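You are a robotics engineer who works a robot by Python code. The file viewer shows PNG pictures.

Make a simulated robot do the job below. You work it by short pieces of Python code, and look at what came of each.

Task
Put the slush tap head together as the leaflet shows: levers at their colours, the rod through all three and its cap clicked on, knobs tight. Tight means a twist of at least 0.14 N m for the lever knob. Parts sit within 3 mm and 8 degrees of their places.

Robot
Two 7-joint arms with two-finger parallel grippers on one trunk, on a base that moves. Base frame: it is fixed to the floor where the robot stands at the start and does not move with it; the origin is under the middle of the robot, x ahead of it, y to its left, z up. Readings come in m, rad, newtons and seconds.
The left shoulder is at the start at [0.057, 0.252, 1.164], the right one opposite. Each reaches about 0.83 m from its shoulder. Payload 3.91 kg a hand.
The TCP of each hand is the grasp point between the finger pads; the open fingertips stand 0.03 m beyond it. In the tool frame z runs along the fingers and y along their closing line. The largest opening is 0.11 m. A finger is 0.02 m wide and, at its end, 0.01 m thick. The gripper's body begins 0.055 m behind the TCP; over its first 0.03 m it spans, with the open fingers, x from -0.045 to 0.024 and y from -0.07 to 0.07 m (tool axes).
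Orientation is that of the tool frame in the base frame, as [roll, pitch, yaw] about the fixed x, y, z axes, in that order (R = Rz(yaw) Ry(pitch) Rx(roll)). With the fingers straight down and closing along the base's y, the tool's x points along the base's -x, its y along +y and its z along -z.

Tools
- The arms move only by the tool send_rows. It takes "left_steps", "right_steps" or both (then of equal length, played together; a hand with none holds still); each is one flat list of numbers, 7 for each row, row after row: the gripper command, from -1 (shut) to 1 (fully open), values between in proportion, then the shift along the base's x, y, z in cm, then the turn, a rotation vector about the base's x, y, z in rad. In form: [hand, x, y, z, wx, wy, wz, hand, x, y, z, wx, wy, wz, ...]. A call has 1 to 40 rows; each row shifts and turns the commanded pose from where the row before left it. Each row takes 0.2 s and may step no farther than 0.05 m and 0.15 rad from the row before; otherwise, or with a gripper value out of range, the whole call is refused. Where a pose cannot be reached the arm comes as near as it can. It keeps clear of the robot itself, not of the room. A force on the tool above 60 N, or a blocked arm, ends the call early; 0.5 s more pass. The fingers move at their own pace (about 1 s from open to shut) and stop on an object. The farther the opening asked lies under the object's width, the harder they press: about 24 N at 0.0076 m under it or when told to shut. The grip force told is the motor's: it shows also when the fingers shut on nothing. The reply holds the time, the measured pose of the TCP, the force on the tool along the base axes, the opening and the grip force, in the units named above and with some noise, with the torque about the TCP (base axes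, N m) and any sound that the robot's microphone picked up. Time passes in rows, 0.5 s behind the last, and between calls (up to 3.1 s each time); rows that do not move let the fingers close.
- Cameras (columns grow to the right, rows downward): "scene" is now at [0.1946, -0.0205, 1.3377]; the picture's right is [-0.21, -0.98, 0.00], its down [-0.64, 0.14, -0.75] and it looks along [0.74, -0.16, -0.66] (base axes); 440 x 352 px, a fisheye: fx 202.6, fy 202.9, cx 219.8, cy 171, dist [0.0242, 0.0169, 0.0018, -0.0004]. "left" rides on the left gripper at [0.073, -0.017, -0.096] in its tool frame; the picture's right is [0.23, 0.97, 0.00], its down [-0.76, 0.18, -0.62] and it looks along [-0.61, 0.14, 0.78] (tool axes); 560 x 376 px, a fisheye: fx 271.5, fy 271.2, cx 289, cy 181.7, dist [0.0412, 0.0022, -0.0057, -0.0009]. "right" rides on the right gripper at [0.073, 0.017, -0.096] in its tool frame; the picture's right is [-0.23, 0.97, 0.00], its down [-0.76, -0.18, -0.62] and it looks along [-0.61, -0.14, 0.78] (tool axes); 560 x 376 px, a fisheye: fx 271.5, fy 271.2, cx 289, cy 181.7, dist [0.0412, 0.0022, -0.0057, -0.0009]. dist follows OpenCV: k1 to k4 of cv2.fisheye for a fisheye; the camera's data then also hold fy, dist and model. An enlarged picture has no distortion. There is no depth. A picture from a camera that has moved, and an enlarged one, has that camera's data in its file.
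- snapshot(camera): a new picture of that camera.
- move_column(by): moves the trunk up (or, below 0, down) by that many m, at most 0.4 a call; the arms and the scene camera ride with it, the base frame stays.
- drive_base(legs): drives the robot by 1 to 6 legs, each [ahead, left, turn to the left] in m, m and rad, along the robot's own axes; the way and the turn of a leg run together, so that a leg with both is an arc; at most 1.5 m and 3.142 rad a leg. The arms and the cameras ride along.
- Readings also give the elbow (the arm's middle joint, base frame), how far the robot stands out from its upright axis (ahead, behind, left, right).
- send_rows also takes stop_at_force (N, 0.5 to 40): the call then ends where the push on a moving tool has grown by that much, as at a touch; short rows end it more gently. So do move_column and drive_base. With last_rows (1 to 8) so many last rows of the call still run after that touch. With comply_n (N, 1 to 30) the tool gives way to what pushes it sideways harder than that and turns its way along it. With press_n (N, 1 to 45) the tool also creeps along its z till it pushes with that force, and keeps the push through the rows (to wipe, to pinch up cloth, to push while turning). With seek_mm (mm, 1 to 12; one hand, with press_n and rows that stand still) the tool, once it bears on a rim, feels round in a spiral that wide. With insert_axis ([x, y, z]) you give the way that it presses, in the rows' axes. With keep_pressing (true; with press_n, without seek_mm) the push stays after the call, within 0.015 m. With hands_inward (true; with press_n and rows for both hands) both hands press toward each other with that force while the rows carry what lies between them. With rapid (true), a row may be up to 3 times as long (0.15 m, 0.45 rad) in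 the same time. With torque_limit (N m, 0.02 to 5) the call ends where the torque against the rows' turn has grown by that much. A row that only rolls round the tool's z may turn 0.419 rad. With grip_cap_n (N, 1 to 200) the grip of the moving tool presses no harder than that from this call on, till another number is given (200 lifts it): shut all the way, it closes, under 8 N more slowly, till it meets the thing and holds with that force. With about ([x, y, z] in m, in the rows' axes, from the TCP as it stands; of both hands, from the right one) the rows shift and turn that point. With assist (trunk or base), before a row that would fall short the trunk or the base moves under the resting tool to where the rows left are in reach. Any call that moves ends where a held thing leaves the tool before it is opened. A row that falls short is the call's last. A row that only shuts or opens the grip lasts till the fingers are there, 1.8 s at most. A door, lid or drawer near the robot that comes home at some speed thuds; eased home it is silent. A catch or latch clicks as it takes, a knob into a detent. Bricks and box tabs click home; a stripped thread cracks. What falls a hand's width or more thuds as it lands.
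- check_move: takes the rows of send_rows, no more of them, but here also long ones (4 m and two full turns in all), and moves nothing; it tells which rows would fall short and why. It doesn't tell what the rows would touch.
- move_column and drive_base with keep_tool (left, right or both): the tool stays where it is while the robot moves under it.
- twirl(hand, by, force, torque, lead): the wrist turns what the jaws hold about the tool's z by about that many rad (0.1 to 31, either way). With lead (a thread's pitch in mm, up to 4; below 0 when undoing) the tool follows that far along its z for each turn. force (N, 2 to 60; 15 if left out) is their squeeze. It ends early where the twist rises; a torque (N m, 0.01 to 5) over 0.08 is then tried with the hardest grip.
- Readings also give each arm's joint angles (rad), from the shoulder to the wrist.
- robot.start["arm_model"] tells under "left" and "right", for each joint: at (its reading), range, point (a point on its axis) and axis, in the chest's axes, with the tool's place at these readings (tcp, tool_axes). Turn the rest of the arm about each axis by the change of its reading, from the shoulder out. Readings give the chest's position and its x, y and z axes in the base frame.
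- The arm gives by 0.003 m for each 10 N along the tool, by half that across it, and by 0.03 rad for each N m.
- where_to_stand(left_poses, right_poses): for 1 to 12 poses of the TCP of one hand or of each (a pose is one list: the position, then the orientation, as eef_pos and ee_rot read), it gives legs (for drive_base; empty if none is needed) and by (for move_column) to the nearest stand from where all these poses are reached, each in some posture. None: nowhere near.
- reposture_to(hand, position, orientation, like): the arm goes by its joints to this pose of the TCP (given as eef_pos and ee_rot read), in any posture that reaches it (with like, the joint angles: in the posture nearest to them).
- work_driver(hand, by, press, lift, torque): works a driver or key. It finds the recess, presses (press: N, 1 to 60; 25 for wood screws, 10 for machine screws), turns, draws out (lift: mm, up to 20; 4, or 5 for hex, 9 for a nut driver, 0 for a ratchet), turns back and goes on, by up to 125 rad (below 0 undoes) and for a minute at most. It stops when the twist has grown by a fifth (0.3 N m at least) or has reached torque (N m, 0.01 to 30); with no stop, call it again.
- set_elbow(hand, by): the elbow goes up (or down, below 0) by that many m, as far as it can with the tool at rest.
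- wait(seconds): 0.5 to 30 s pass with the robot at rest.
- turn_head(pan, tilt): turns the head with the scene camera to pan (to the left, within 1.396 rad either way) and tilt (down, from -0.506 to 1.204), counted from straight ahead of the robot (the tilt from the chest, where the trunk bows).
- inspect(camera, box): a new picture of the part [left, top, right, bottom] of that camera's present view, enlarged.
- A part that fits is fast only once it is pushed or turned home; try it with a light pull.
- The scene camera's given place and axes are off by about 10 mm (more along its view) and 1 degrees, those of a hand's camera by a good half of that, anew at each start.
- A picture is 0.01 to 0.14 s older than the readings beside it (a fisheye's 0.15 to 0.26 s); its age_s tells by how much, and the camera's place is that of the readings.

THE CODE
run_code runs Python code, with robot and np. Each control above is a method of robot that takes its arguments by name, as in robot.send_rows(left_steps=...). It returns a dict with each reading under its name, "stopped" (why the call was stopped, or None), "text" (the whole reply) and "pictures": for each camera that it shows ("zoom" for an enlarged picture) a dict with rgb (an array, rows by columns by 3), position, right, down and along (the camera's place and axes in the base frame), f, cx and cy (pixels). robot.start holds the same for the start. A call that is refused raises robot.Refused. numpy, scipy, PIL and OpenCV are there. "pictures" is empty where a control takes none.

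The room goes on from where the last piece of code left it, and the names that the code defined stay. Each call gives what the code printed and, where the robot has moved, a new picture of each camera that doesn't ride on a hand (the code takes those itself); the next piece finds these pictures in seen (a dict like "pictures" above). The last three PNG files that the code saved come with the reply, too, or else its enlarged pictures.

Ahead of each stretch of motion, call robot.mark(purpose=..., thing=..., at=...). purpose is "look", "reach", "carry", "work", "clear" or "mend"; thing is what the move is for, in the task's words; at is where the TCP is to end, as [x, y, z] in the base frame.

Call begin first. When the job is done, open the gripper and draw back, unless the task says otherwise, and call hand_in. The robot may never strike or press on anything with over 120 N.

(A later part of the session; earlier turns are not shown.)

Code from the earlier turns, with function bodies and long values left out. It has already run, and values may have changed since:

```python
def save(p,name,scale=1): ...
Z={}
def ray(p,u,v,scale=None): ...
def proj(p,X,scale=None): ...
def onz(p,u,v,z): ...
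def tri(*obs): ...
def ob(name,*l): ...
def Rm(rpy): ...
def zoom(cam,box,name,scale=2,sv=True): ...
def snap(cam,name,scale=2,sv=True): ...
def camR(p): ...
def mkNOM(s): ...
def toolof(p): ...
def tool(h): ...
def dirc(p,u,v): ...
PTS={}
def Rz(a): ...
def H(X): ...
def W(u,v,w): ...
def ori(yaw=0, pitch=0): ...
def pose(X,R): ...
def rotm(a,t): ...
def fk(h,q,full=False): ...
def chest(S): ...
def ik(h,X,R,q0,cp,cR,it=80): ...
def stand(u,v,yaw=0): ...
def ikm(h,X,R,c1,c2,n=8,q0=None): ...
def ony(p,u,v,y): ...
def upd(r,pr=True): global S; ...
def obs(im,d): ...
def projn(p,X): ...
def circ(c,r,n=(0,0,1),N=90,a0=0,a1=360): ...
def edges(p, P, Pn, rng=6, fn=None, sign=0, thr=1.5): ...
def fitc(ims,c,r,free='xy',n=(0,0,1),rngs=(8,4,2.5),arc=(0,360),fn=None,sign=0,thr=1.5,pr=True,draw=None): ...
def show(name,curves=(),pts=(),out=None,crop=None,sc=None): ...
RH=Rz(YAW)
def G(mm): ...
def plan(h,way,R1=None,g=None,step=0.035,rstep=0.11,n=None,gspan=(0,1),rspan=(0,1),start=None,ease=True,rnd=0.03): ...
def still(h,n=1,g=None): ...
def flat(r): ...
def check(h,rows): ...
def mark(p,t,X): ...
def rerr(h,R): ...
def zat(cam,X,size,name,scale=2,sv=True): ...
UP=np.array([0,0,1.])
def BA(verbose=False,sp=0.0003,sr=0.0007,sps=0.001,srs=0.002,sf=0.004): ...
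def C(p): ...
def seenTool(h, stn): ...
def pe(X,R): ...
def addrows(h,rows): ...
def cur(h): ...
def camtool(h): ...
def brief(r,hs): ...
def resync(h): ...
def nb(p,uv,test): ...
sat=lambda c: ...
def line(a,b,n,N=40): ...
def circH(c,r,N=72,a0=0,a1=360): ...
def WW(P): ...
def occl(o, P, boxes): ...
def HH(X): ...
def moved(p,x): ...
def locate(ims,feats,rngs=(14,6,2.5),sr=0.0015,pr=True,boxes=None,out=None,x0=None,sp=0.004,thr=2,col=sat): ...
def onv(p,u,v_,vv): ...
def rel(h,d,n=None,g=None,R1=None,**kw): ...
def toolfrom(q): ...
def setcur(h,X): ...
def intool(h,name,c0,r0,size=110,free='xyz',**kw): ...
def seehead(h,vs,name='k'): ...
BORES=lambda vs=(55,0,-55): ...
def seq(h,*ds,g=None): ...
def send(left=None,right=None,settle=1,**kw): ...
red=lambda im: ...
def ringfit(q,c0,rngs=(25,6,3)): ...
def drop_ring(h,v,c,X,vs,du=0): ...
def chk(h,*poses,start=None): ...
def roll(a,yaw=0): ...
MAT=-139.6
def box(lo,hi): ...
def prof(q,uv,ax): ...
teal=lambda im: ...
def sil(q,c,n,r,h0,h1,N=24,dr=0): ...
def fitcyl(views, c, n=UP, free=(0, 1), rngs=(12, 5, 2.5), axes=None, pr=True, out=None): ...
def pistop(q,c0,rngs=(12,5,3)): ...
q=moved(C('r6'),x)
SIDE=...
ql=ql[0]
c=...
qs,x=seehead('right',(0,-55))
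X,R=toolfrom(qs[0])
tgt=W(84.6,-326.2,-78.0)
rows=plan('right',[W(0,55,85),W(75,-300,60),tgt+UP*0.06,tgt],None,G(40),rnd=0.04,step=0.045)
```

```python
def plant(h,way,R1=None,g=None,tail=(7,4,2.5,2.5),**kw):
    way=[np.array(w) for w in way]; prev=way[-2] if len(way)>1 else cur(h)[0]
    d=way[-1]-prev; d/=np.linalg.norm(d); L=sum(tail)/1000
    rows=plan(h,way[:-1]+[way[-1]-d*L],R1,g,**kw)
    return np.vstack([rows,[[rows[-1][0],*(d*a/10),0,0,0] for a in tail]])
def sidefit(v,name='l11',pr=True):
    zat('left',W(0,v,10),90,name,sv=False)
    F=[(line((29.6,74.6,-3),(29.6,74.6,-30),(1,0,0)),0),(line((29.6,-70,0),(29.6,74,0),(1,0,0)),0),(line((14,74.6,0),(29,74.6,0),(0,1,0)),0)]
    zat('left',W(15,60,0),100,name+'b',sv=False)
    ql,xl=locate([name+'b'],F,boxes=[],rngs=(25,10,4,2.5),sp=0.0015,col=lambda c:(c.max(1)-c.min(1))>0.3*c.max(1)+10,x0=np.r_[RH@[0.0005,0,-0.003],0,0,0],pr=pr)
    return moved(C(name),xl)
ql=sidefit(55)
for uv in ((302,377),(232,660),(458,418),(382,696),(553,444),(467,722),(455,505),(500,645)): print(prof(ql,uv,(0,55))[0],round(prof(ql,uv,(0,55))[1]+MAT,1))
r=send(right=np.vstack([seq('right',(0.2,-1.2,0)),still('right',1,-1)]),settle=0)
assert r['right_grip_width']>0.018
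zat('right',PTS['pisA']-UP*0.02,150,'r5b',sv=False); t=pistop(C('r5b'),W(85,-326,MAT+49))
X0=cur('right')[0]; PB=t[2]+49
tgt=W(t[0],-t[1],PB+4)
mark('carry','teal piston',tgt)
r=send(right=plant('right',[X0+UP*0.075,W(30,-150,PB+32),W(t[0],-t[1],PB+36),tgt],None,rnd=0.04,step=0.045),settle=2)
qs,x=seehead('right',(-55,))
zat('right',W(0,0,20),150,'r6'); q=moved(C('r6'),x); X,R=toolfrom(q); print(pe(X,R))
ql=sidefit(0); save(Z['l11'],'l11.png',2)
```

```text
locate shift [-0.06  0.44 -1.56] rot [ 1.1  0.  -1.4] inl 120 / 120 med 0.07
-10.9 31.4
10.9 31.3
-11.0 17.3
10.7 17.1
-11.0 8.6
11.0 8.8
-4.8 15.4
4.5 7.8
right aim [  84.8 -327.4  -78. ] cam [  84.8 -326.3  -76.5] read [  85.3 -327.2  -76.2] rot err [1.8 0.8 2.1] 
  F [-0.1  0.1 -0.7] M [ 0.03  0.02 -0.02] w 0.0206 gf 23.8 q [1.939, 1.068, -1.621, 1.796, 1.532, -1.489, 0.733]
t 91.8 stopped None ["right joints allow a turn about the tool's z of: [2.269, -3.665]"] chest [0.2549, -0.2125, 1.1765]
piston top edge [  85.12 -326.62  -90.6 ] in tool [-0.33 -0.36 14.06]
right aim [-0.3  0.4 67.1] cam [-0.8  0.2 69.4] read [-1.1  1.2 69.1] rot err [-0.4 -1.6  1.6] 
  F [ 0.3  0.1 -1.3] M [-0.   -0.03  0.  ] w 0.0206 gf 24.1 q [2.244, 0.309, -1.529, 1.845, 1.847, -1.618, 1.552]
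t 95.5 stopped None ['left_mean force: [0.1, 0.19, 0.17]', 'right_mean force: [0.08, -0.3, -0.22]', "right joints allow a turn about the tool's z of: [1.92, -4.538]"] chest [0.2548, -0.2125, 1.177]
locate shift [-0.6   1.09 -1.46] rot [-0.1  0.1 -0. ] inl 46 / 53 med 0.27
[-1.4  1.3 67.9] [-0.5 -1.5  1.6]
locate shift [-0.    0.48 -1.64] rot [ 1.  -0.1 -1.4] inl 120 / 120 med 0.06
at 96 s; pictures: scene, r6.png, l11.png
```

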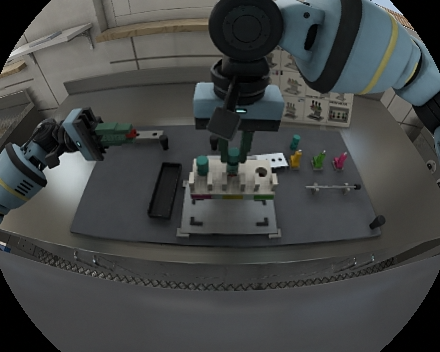

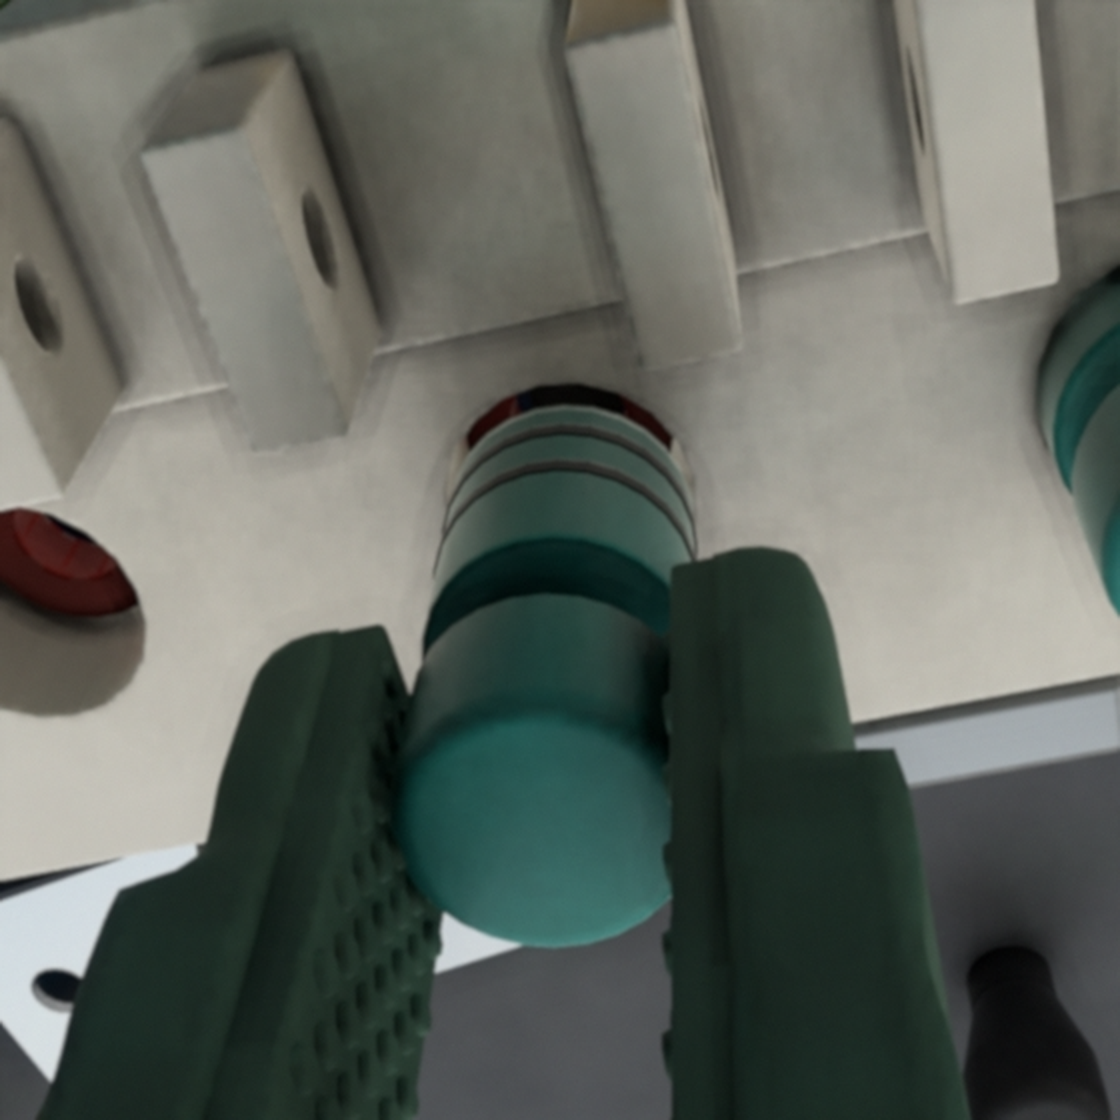

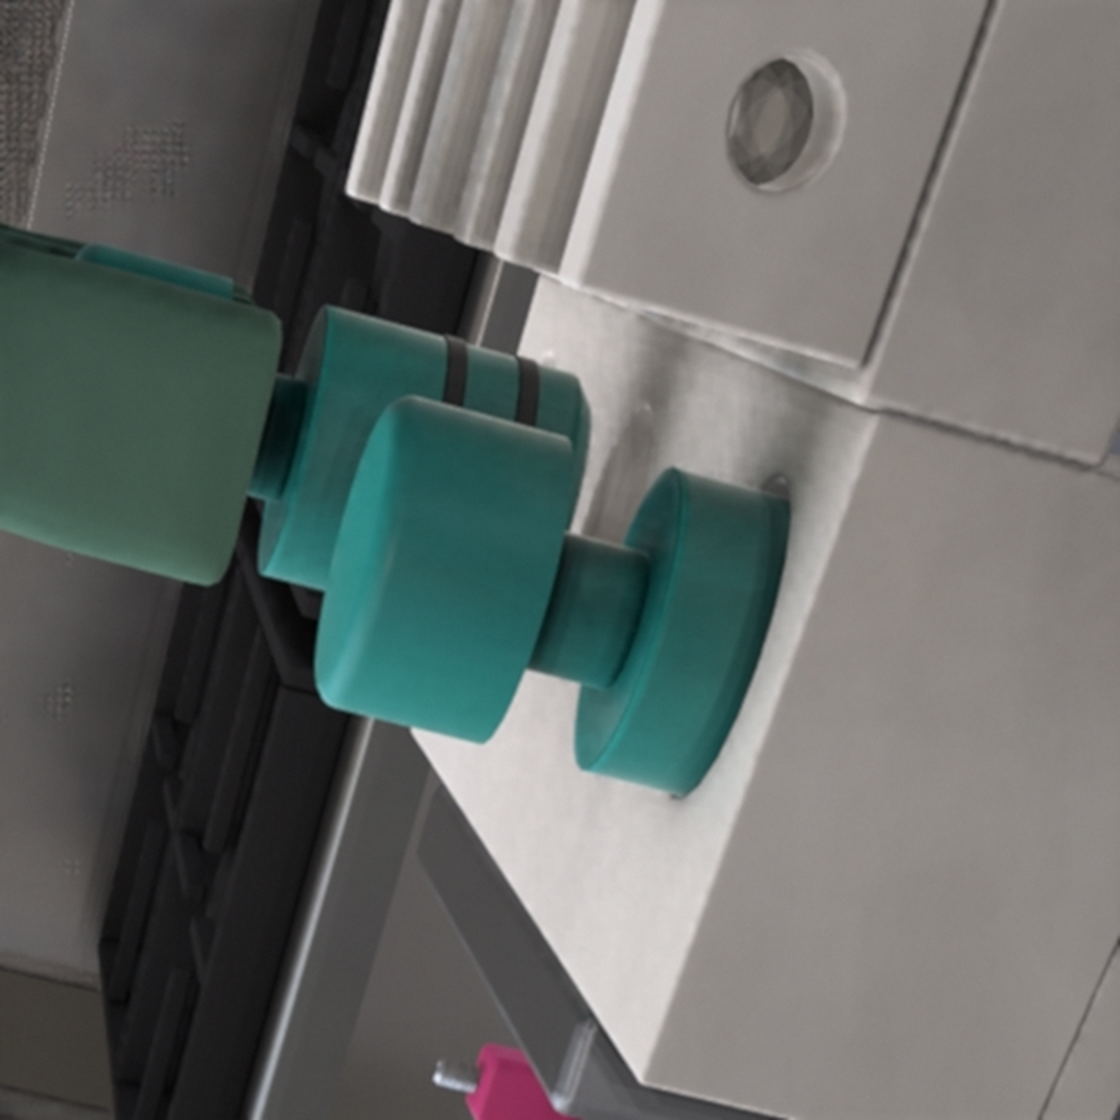

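```python
BACK=(line((29.6,-73,0),(29.6,73,0),(1,0,0),80),0); RIGHT=(line((-15,-74.6,0),(29,-74.6,0),(0,-1,0)),0); LEFT=(line((-15,74.6,0),(29,74.6,0),(0,1,0)),0)
qs,x=locate(['k-55','r6'],BORES((-55,))+[BACK,RIGHT],pr=2); q=qs[1]; X,R=toolfrom(q); print(pe(X,R))
fitc([q],W(0,0,0),0.01165,'xy',rngs=(5,3),arc=(125,235),sign=1)
c,n=fitcyl([(ql,[(11,16,25,(0,)),(11,3,5,(0,)),(11,8.5,12,(0,))],teal,-1),(q,[(11,16,26,(0,1))],teal,-1)],W(-1,1,5),free=(0,1,2),out=['a','b'])
```

```text
locate shift [-0.46  0.92 -1.81] rot [-0.2  0.5  0.1] inl 136 / 154 med 0.15
[(0, 53, 0.12), (1, 10, -0.2), (2, 40, 0.03), (0, 24, 0.14), (1, 27, -0.1)]
[-1.2  1.2 67.6] [-0.6 -1.2  1.7]
circle [-0.2  0.2  0. ] d 23.3 inl 80 / 89 med 0.21
cyl [-1.88  1.48  5.  ] axis [  -2.   -0. 1000.] dr 0.0 [(24, 0.07), (24, -0.22), (24, 0.16), (18, -0.04), (0, None)]
at 96 s; pictures: a.png, b.png
```

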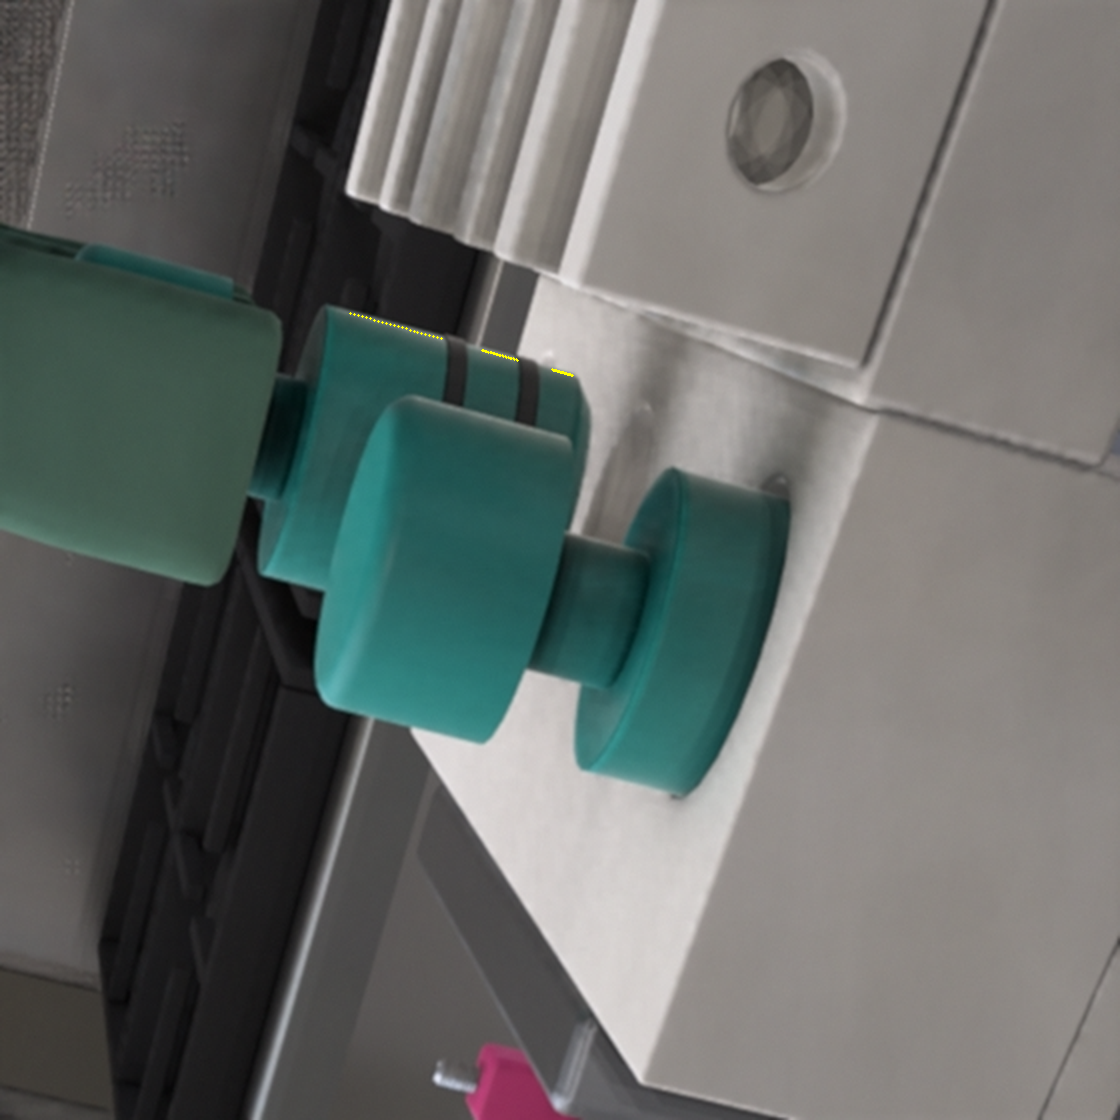

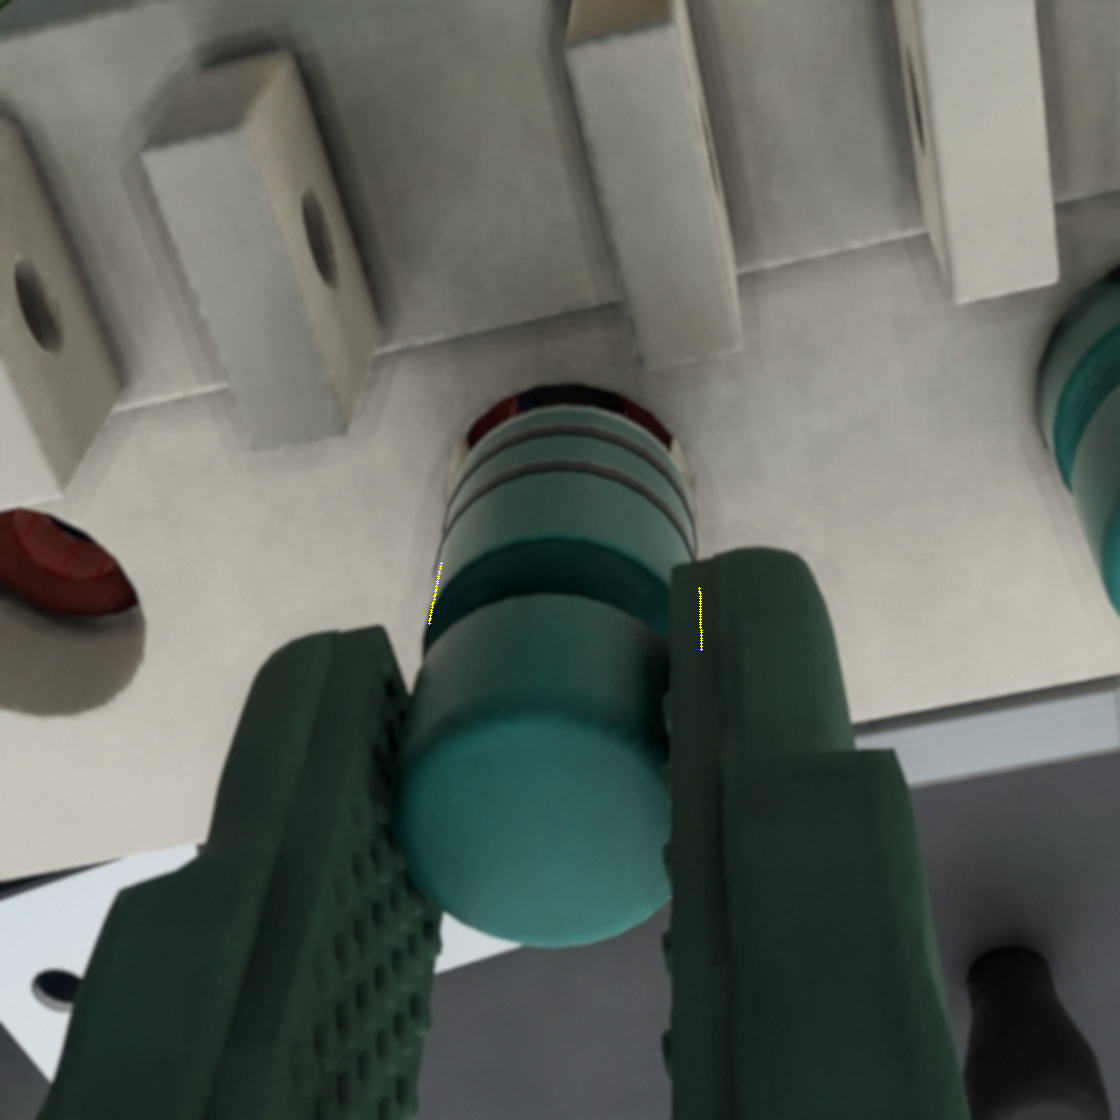

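```python
def seat_piston(v,du,dv,depth):
    mark('carry','teal piston',W(0,v,44))
    r=send(right=seq('right',(du,dv,-2),(0,0,-2.5),(0,0,-3),(0,0,-4),(0,0,-(depth-21)),(0,0,-4),(0,0,-3),(0,0,-2.5)),settle=2,stop_at_force=5)
    if r['stopped'] and H(camtool('right')[0])[2]>48: return False
    mark('clear','teal piston',W(0,v,44))
    r=send(right=still('right',1,G(40)),settle=1)
    return True
if seat_piston(0,1.4,-0.9,23.6):
    zat('right',W(0,0,20),150,'r6',sv=False); zat('right',W(0,-55,0),120,'k-55',sv=False)
    qs,x=locate(['k-55','r6'],BORES((-55,))+[BACK,RIGHT]); X,R=toolfrom(qs[0]); print(pe(X,R)); setcur('right',X)
    tgt=W(199.2,-203.5,-78.0)
    mark('reach','teal piston',tgt)
    rows=plan('right',[W(0,0,85),W(185,-190,45),tgt+UP*0.06,tgt],None,G(40),rnd=0.04,step=0.045)
    r=send(right=rows,settle=3)
    zat('right',PTS['pisB']-UP*0.02,150,'r5')
    t=pistop(C('r5'),W(199,-203.5,MAT+49),(25,8,3))
    zoom('right',[170,0,420,150],'r7')
    ql=sidefit(0); save(Z['l11'],'l11.png',2)
```

```text
right aim [ 1.1 -0.5 43.5] cam [ 0.6  1.2 44.8] read [ 0.9  0.9 44.6] rot err [1.  3.2 0.5] 
  F [-1.8 -0.5  1. ] M [0.   0.11 0.02] w 0.0206 gf 24.0 q [2.204, 0.312, -1.555, 1.857, 1.803, -1.59, 1.552]
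t 97.7 stopped None ['left_mean force: [0.16, 0.02, 0.29]', 'right_mean force: [-2.06, -0.25, 0.43]', "right joints allow a turn about the tool's z of: [1.92, -4.538]"] chest [0.2544, -0.2126, 1.177]
right aim [ 1.1 -0.5 43.5] cam [ 0.9  1.2 44.7] read [ 1.3  0.9 44.5] rot err [1.  3.1 0.4] 
  F [-0.6 -0.3  0.3] M [-0.01  0.   -0.02] w 0.0404 gf 0.0 q [2.204, 0.312, -1.555, 1.857, 1.801, -1.59, 1.552]
t 98.5 stopped None ['left_mean force: [-0.05, -0.24, -0.27]', 'right_mean force: [-0.78, -0.15, 0.28]', "right joints allow a turn about the tool's z of: [1.92, -4.538]"] chest [0.2547, -0.2125, 1.177]
locate shift [ 0.5  -0.36 -0.7 ] rot [-0.6  0.5  0.7] inl 116 / 134 med 0.2
[ 1.4  0.9 44. ] [0.4 3.6 1. ]
right aim [ 199.2 -203.5  -78. ] cam [ 200.  -203.5  -78.3] read [ 198.8 -203.4  -78. ] rot err [ 1.1  2.6 -0.1] 
  F [-0.1 -0.2  0.5] M [ 0.02 -0.04 -0.05] w 0.0404 gf 0.0 q [1.976, 0.557, -1.656, 1.272, 1.59, -1.482, 0.719]
t 101.6 stopped None ['left_mean force: [-0.27, -0.11, 0.14]', 'right_mean force: [0.02, 0.23, 0.09]', "right joints allow a turn about the tool's z of: [2.269, -3.665]"] chest [0.2557, -0.2121, 1.1727]
piston top edge [ 200.49 -203.7   -90.6 ] in tool [-0.5  -0.21 12.35]
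locate shift [-0.01  0.45 -1.55] rot [ 1.   0.  -1.3] inl 120 / 120 med 0.07
at 102 s; pictures: scene, r5.png, r7.png, l11.png
```

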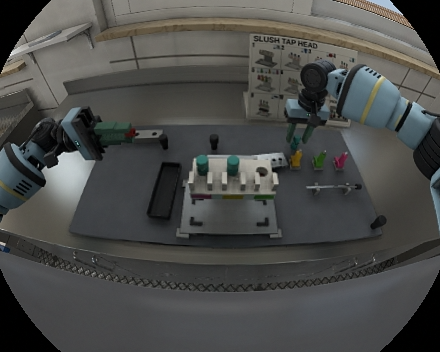

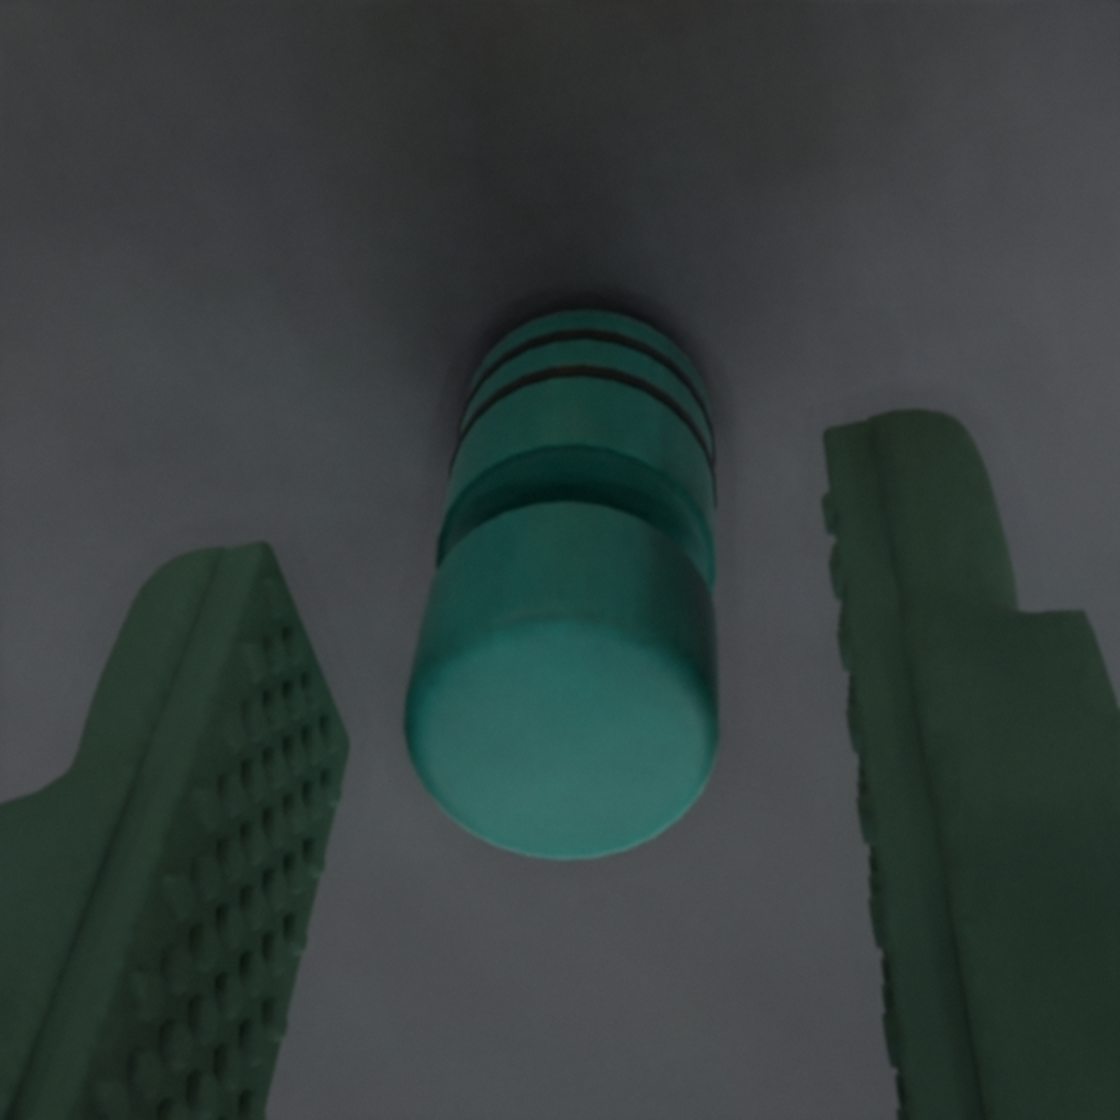

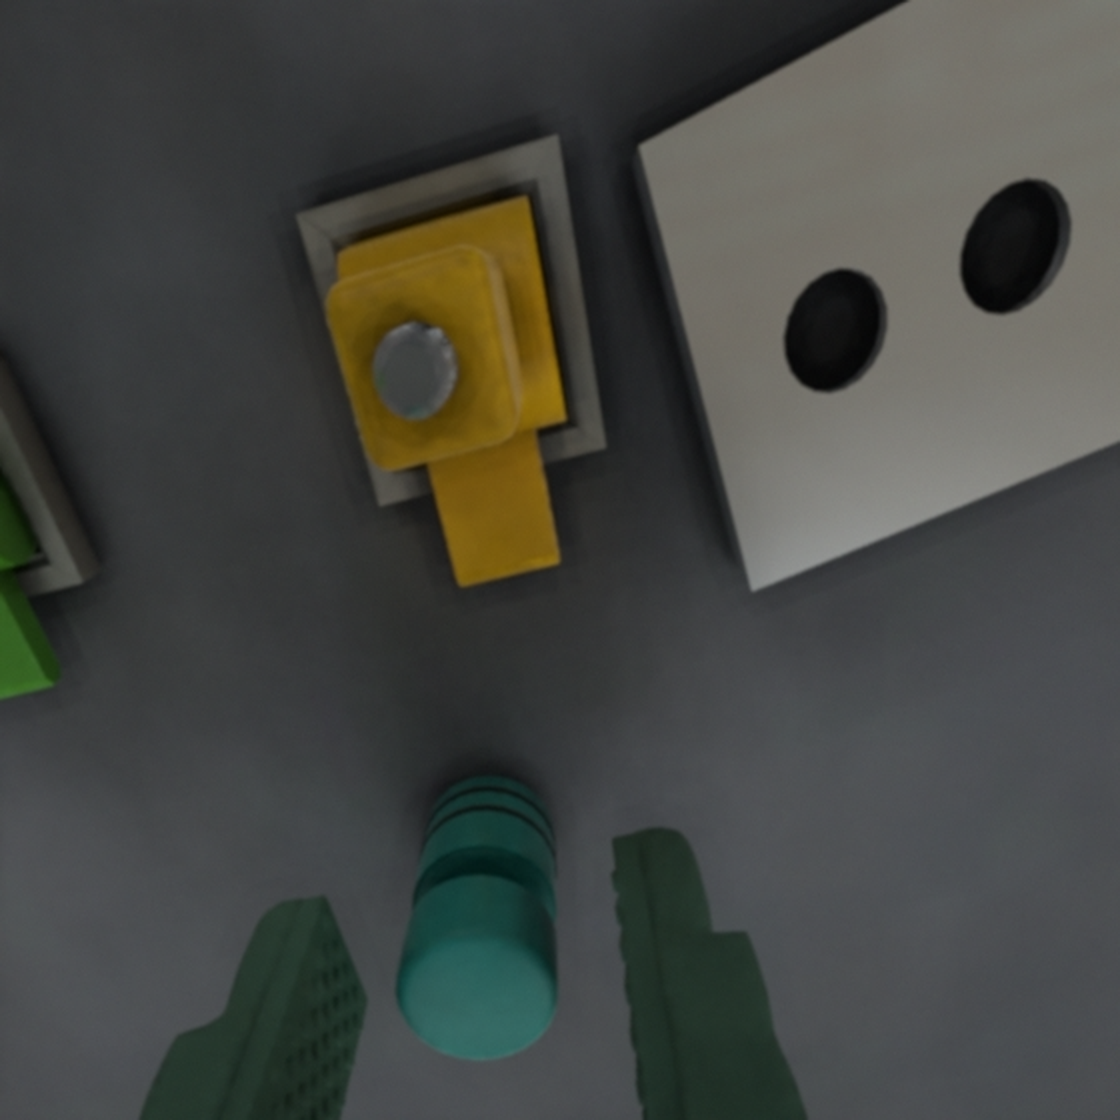

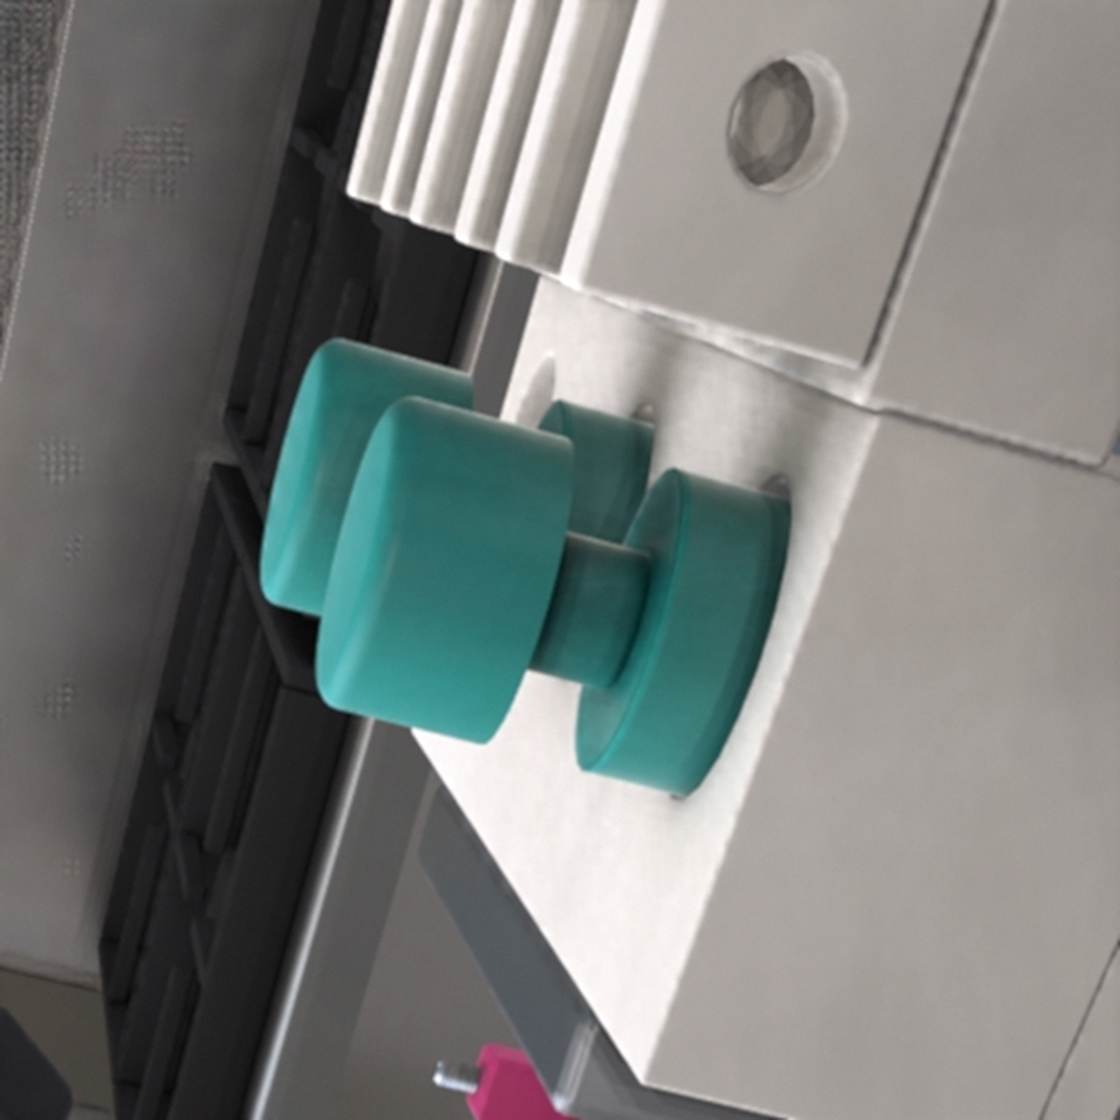

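```python
for uv in ((338,339),(472,375),(561,400)): print(prof(ql,uv,(0,0))[0],round(prof(ql,uv,(0,0))[1]+MAT,1))
zoom('right',[20,0,230,170],'r7b',sv=False); zoom('right',[330,0,560,150],'r7c')
r=send(right=still('right',1,-1),settle=0)
assert r['right_grip_width']>0.018
zat('right',PTS['pisB']-UP*0.02,150,'r5b',sv=False); t=pistop(C('r5b'),W(200,-203.5,MAT+49))
X0=cur('right')[0]; PB=t[2]+49
tgt=W(t[0],-55-t[1]-0.3,PB+4)
mark('carry','teal piston',tgt)
r=send(right=plant('right',[X0+UP*0.085,W(70,-100,PB+30),W(t[0],-55.3-t[1],PB+36),tgt],None,rnd=0.04,step=0.045),settle=2)
zat('right',W(0,-55,20),150,'r6'); zat('right',W(10,20,0),160,'r6b',sv=False)
qs,x=locate(['r6','r6b'],[(circH((0,-55,0),11.65,40,130,230),1),BACK,RIGHT,LEFT],pr=2,out='r6b'); q=qs[0]; X,R=toolfrom(q); print(pe(X,R))
ql=sidefit(-55)
c,n=fitcyl([(ql,[(11,16,25,(0,))],teal,-1),(q,[(11,16,26,(0,))],teal,-1)],W(0,-55,5),free=(0,1))
```

```text
-10.7 30.4
-10.8 17.1
-10.7 8.2
right aim [ 199.2 -203.5  -78. ] cam [ 200.  -203.5  -78.2] read [ 198.8 -203.5  -77.9] rot err [ 1.2  2.6 -0.3] 
  F [0.  0.2 0.3] M [-0.03 -0.01  0.01] w 0.0205 gf 23.9 q [1.976, 0.557, -1.656, 1.272, 1.59, -1.482, 0.717]
t 102.4 stopped None ['left_mean force: [-0.01, -0.14, 0.03]', 'right_mean force: [0.0, -0.12, 0.16]', "right joints allow a turn about the tool's z of: [2.269, -3.665]"] chest [0.2557, -0.212, 1.1726]
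piston top edge [ 200.64 -203.8   -90.6 ] in tool [-0.66 -0.3  12.44]
right aim [ -0.7 -55.   65.4] cam [ -1.2 -56.5  64.9] read [ -1.2 -56.4  65.9] rot err [1.6 2.3 1.3] 
  F [0.2 0.2 0.7] M [-0.02  0.    0.02] w 0.0205 gf 24.6 q [2.241, 0.483, -1.522, 1.965, 1.848, -1.635, 1.501]
t 105.7 stopped None ['left_mean force: [-0.25, 0.01, 0.08]', 'right_mean force: [0.11, -0.39, -0.16]', "right joints allow a turn about the tool's z of: [1.571, -4.538]"] chest [0.2547, -0.2123, 1.1751]
locate shift [-0.42 -0.78 -1.12] rot [0.3 0.8 0.8] inl 114 / 126 med 0.14
[(0, 25, -0.24), (1, 19, -0.1), (2, 16, -0.01), (1, 52, -0.12), (3, 14, 0.11)]
[ -1.5 -57.3  63.7] [1.9 3.1 2.1]
locate shift [-0.01  0.48 -1.64] rot [ 1.  -0.  -1.4] inl 120 / 120 med 0.06
cyl [-13.15 274.66   5.  ] axis [   0.    0. 1000.] dr 0.0 [(0, None), (0, None)]
at 106 s; pictures: scene, r7c.png, r6.png, r6b.png
```

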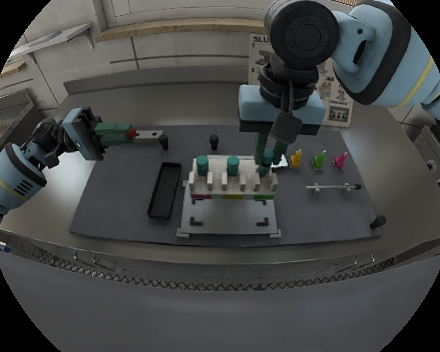

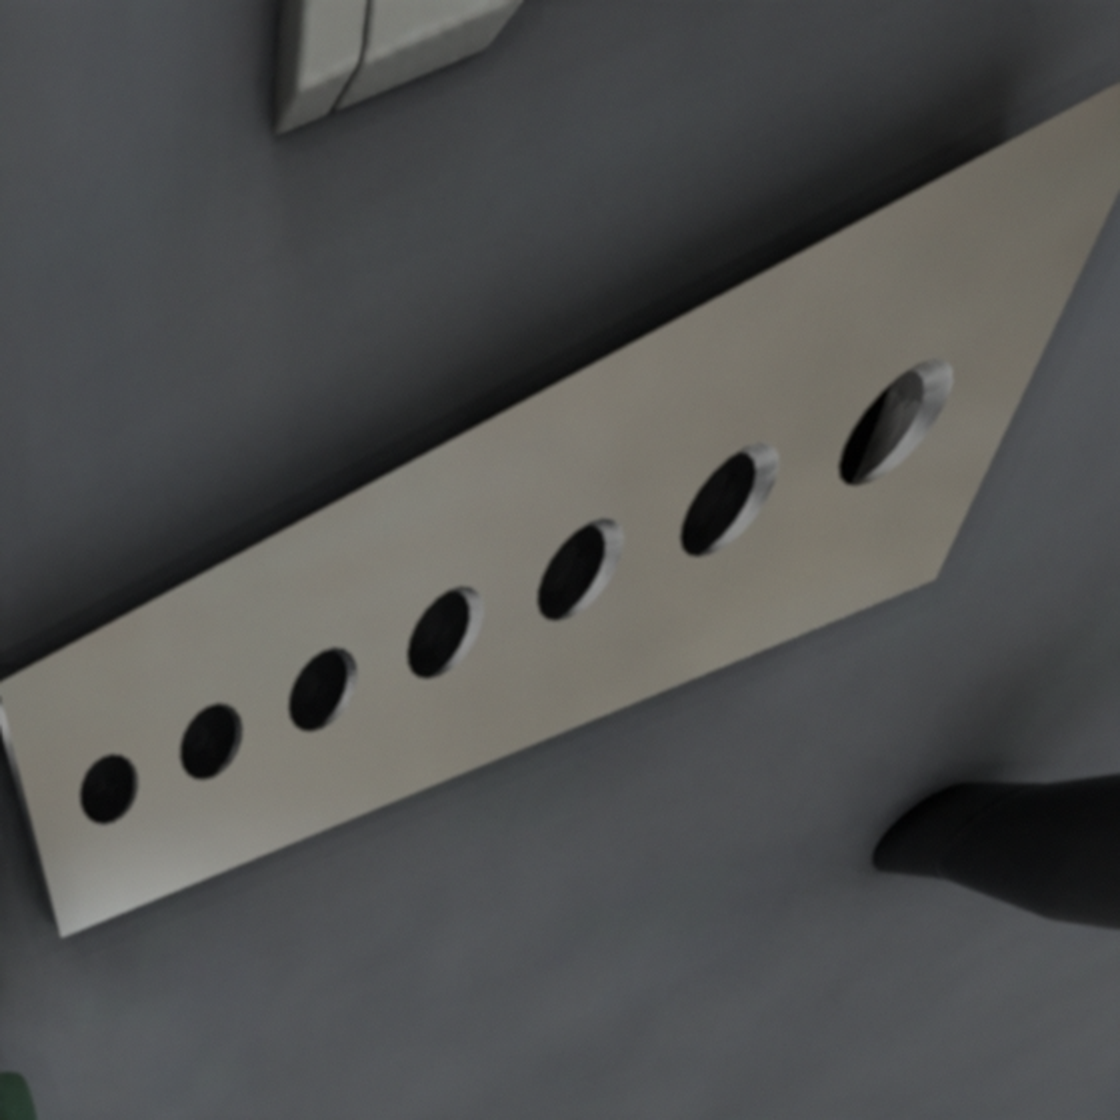

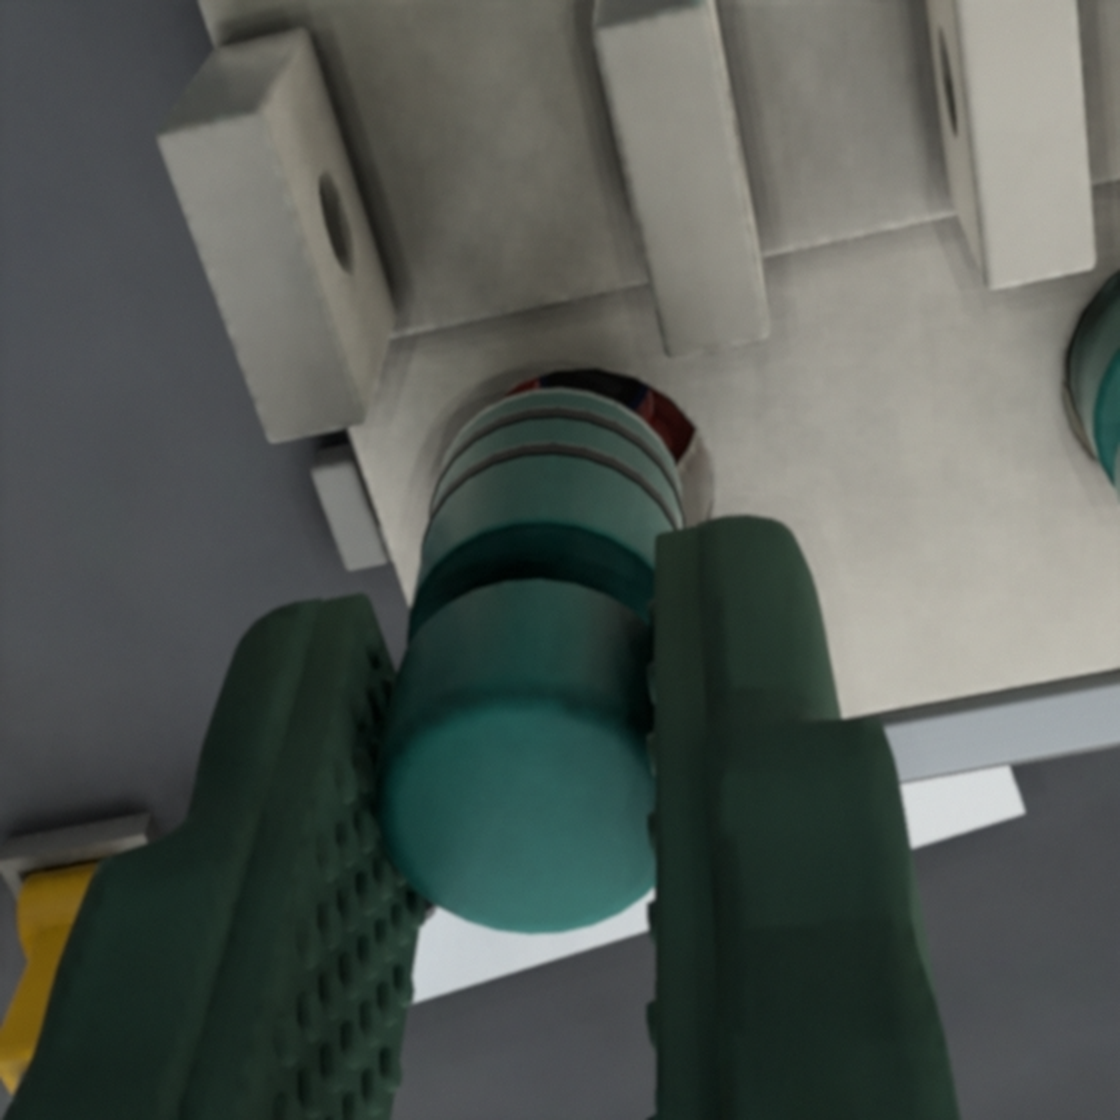

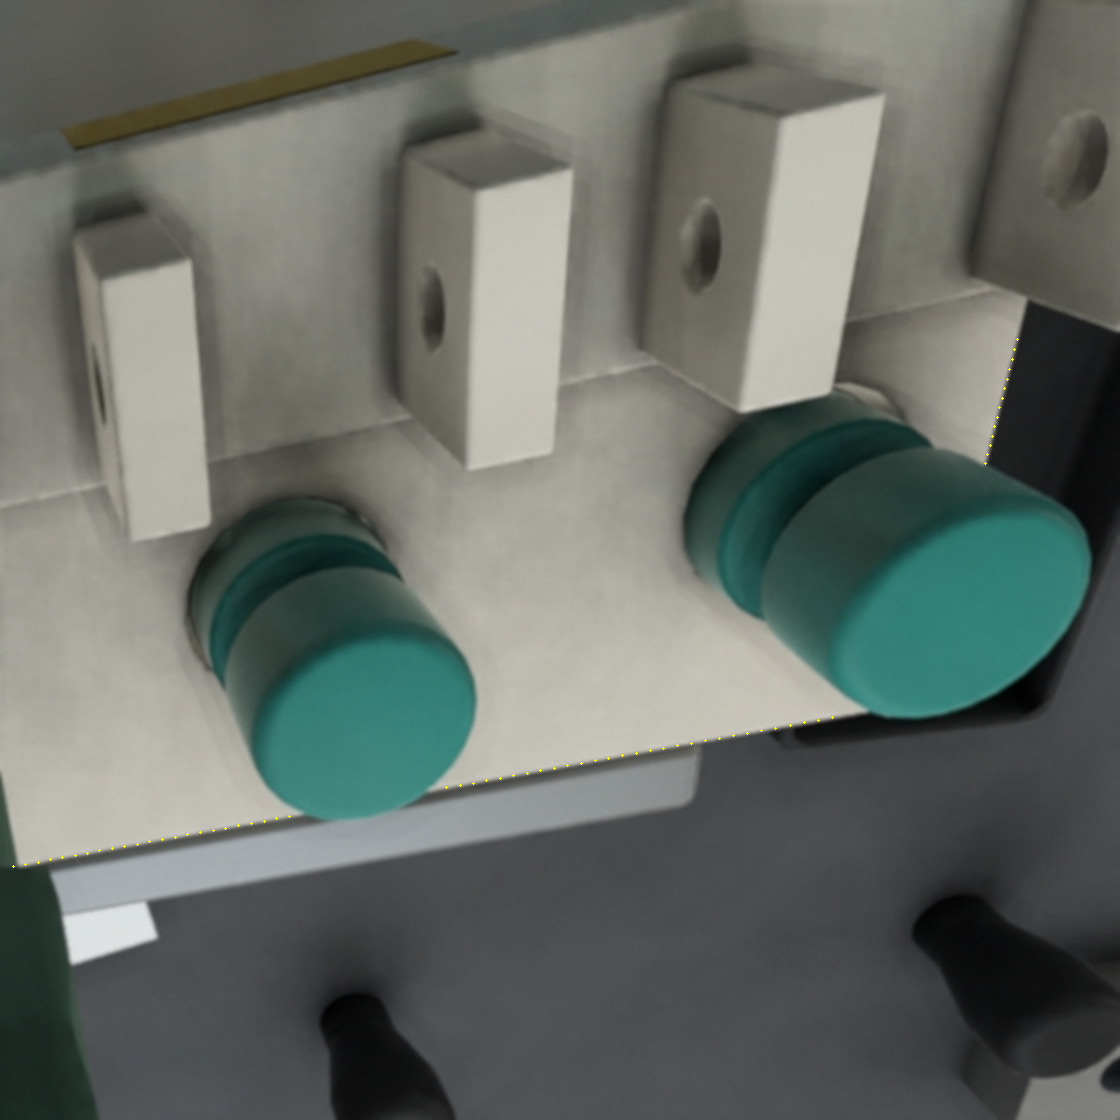

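```python
mark('carry','teal piston',W(0,-55,43))
r=send(right=seq('right',(0.2,1.9,-0.8),(0,0,-2.5),(0,0,-3),(0,0,-4),(0,0,-4),(0,0,-4),(0,0,-2.8)),settle=2,stop_at_force=5)
if not(r['stopped'] and H(camtool('right')[0])[2]>47):
    mark('clear','teal piston',W(0,-55,43))
    r=send(right=still('right',1,G(36)),settle=1)
zat('right',W(0,-55,20),150,'r6'); zat('right',W(10,20,0),160,'r6b',sv=False)
qs,x=locate(['r6','r6b'],[BACK,RIGHT,LEFT],pr=2); q=qs[0]; X,R=toolfrom(q); print(pe(X,R))
for v in (55,0,-55): fitc(qs[1:] if v>=0 else qs[:1],W(0,v,30),0.01065,'z',rngs=(8,4,3),arc=(-50,50),fn=teal,sign=-1)
```

```text
right aim [ -0.5 -53.1  44.3] cam [ -1.1 -54.2  45.1] read [ -1.6 -53.7  45.7] rot err [1.  3.1 1.8] 
  F [ 0.1 -0.2  0.1] M [ 0.    0.01 -0.01] w 0.0205 gf 24.2 q [2.204, 0.478, -1.545, 1.977, 1.805, -1.609, 1.51]
t 107.7 stopped None ['left_mean force: [0.04, 0.07, -0.1]', 'right_mean force: [0.12, 0.16, -0.32]', "right joints allow a turn about the tool's z of: [1.571, -4.538]"] chest [0.2547, -0.2123, 1.1751]
right aim [ -0.5 -53.1  44.3] cam [ -1.1 -54.2  45.2] read [ -1.5 -53.7  45.7] rot err [1.1 3.2 1.8] 
  F [-0.9  0.4 -0.4] M [0.   0.01 0.  ] w 0.0364 gf 0.1 q [2.204, 0.478, -1.545, 1.977, 1.805, -1.609, 1.51]
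t 108.5 stopped None ['left_mean force: [-0.17, -0.03, 0.1]', 'right_mean force: [-0.05, 0.05, 0.27]', "right joints allow a turn about the tool's z of: [1.571, -4.538]"] chest [0.2547, -0.2123, 1.1751]
locate shift [ 0.76 -0.4  -2.2 ] rot [ 0.6 -0.  -0.9] inl 74 / 79 med 0.08
[(0, 8, -0.14), (1, 22, 0.08), (0, 35, 0.07), (2, 14, -0.01)]
[ -0.4 -54.6  43. ] [1.6 3.2 0.9]
circle [ 0.  55.  31.1] d 21.3 inl 49 / 76 med 0.39
circle [ 0.   0.  31.3] d 21.3 inl 42 / 90 med 0.72
circle [ -0. -55.  30.] d 21.3 inl 60 / 90 med 0.51
at 109 s; pictures: scene, r6.png
```

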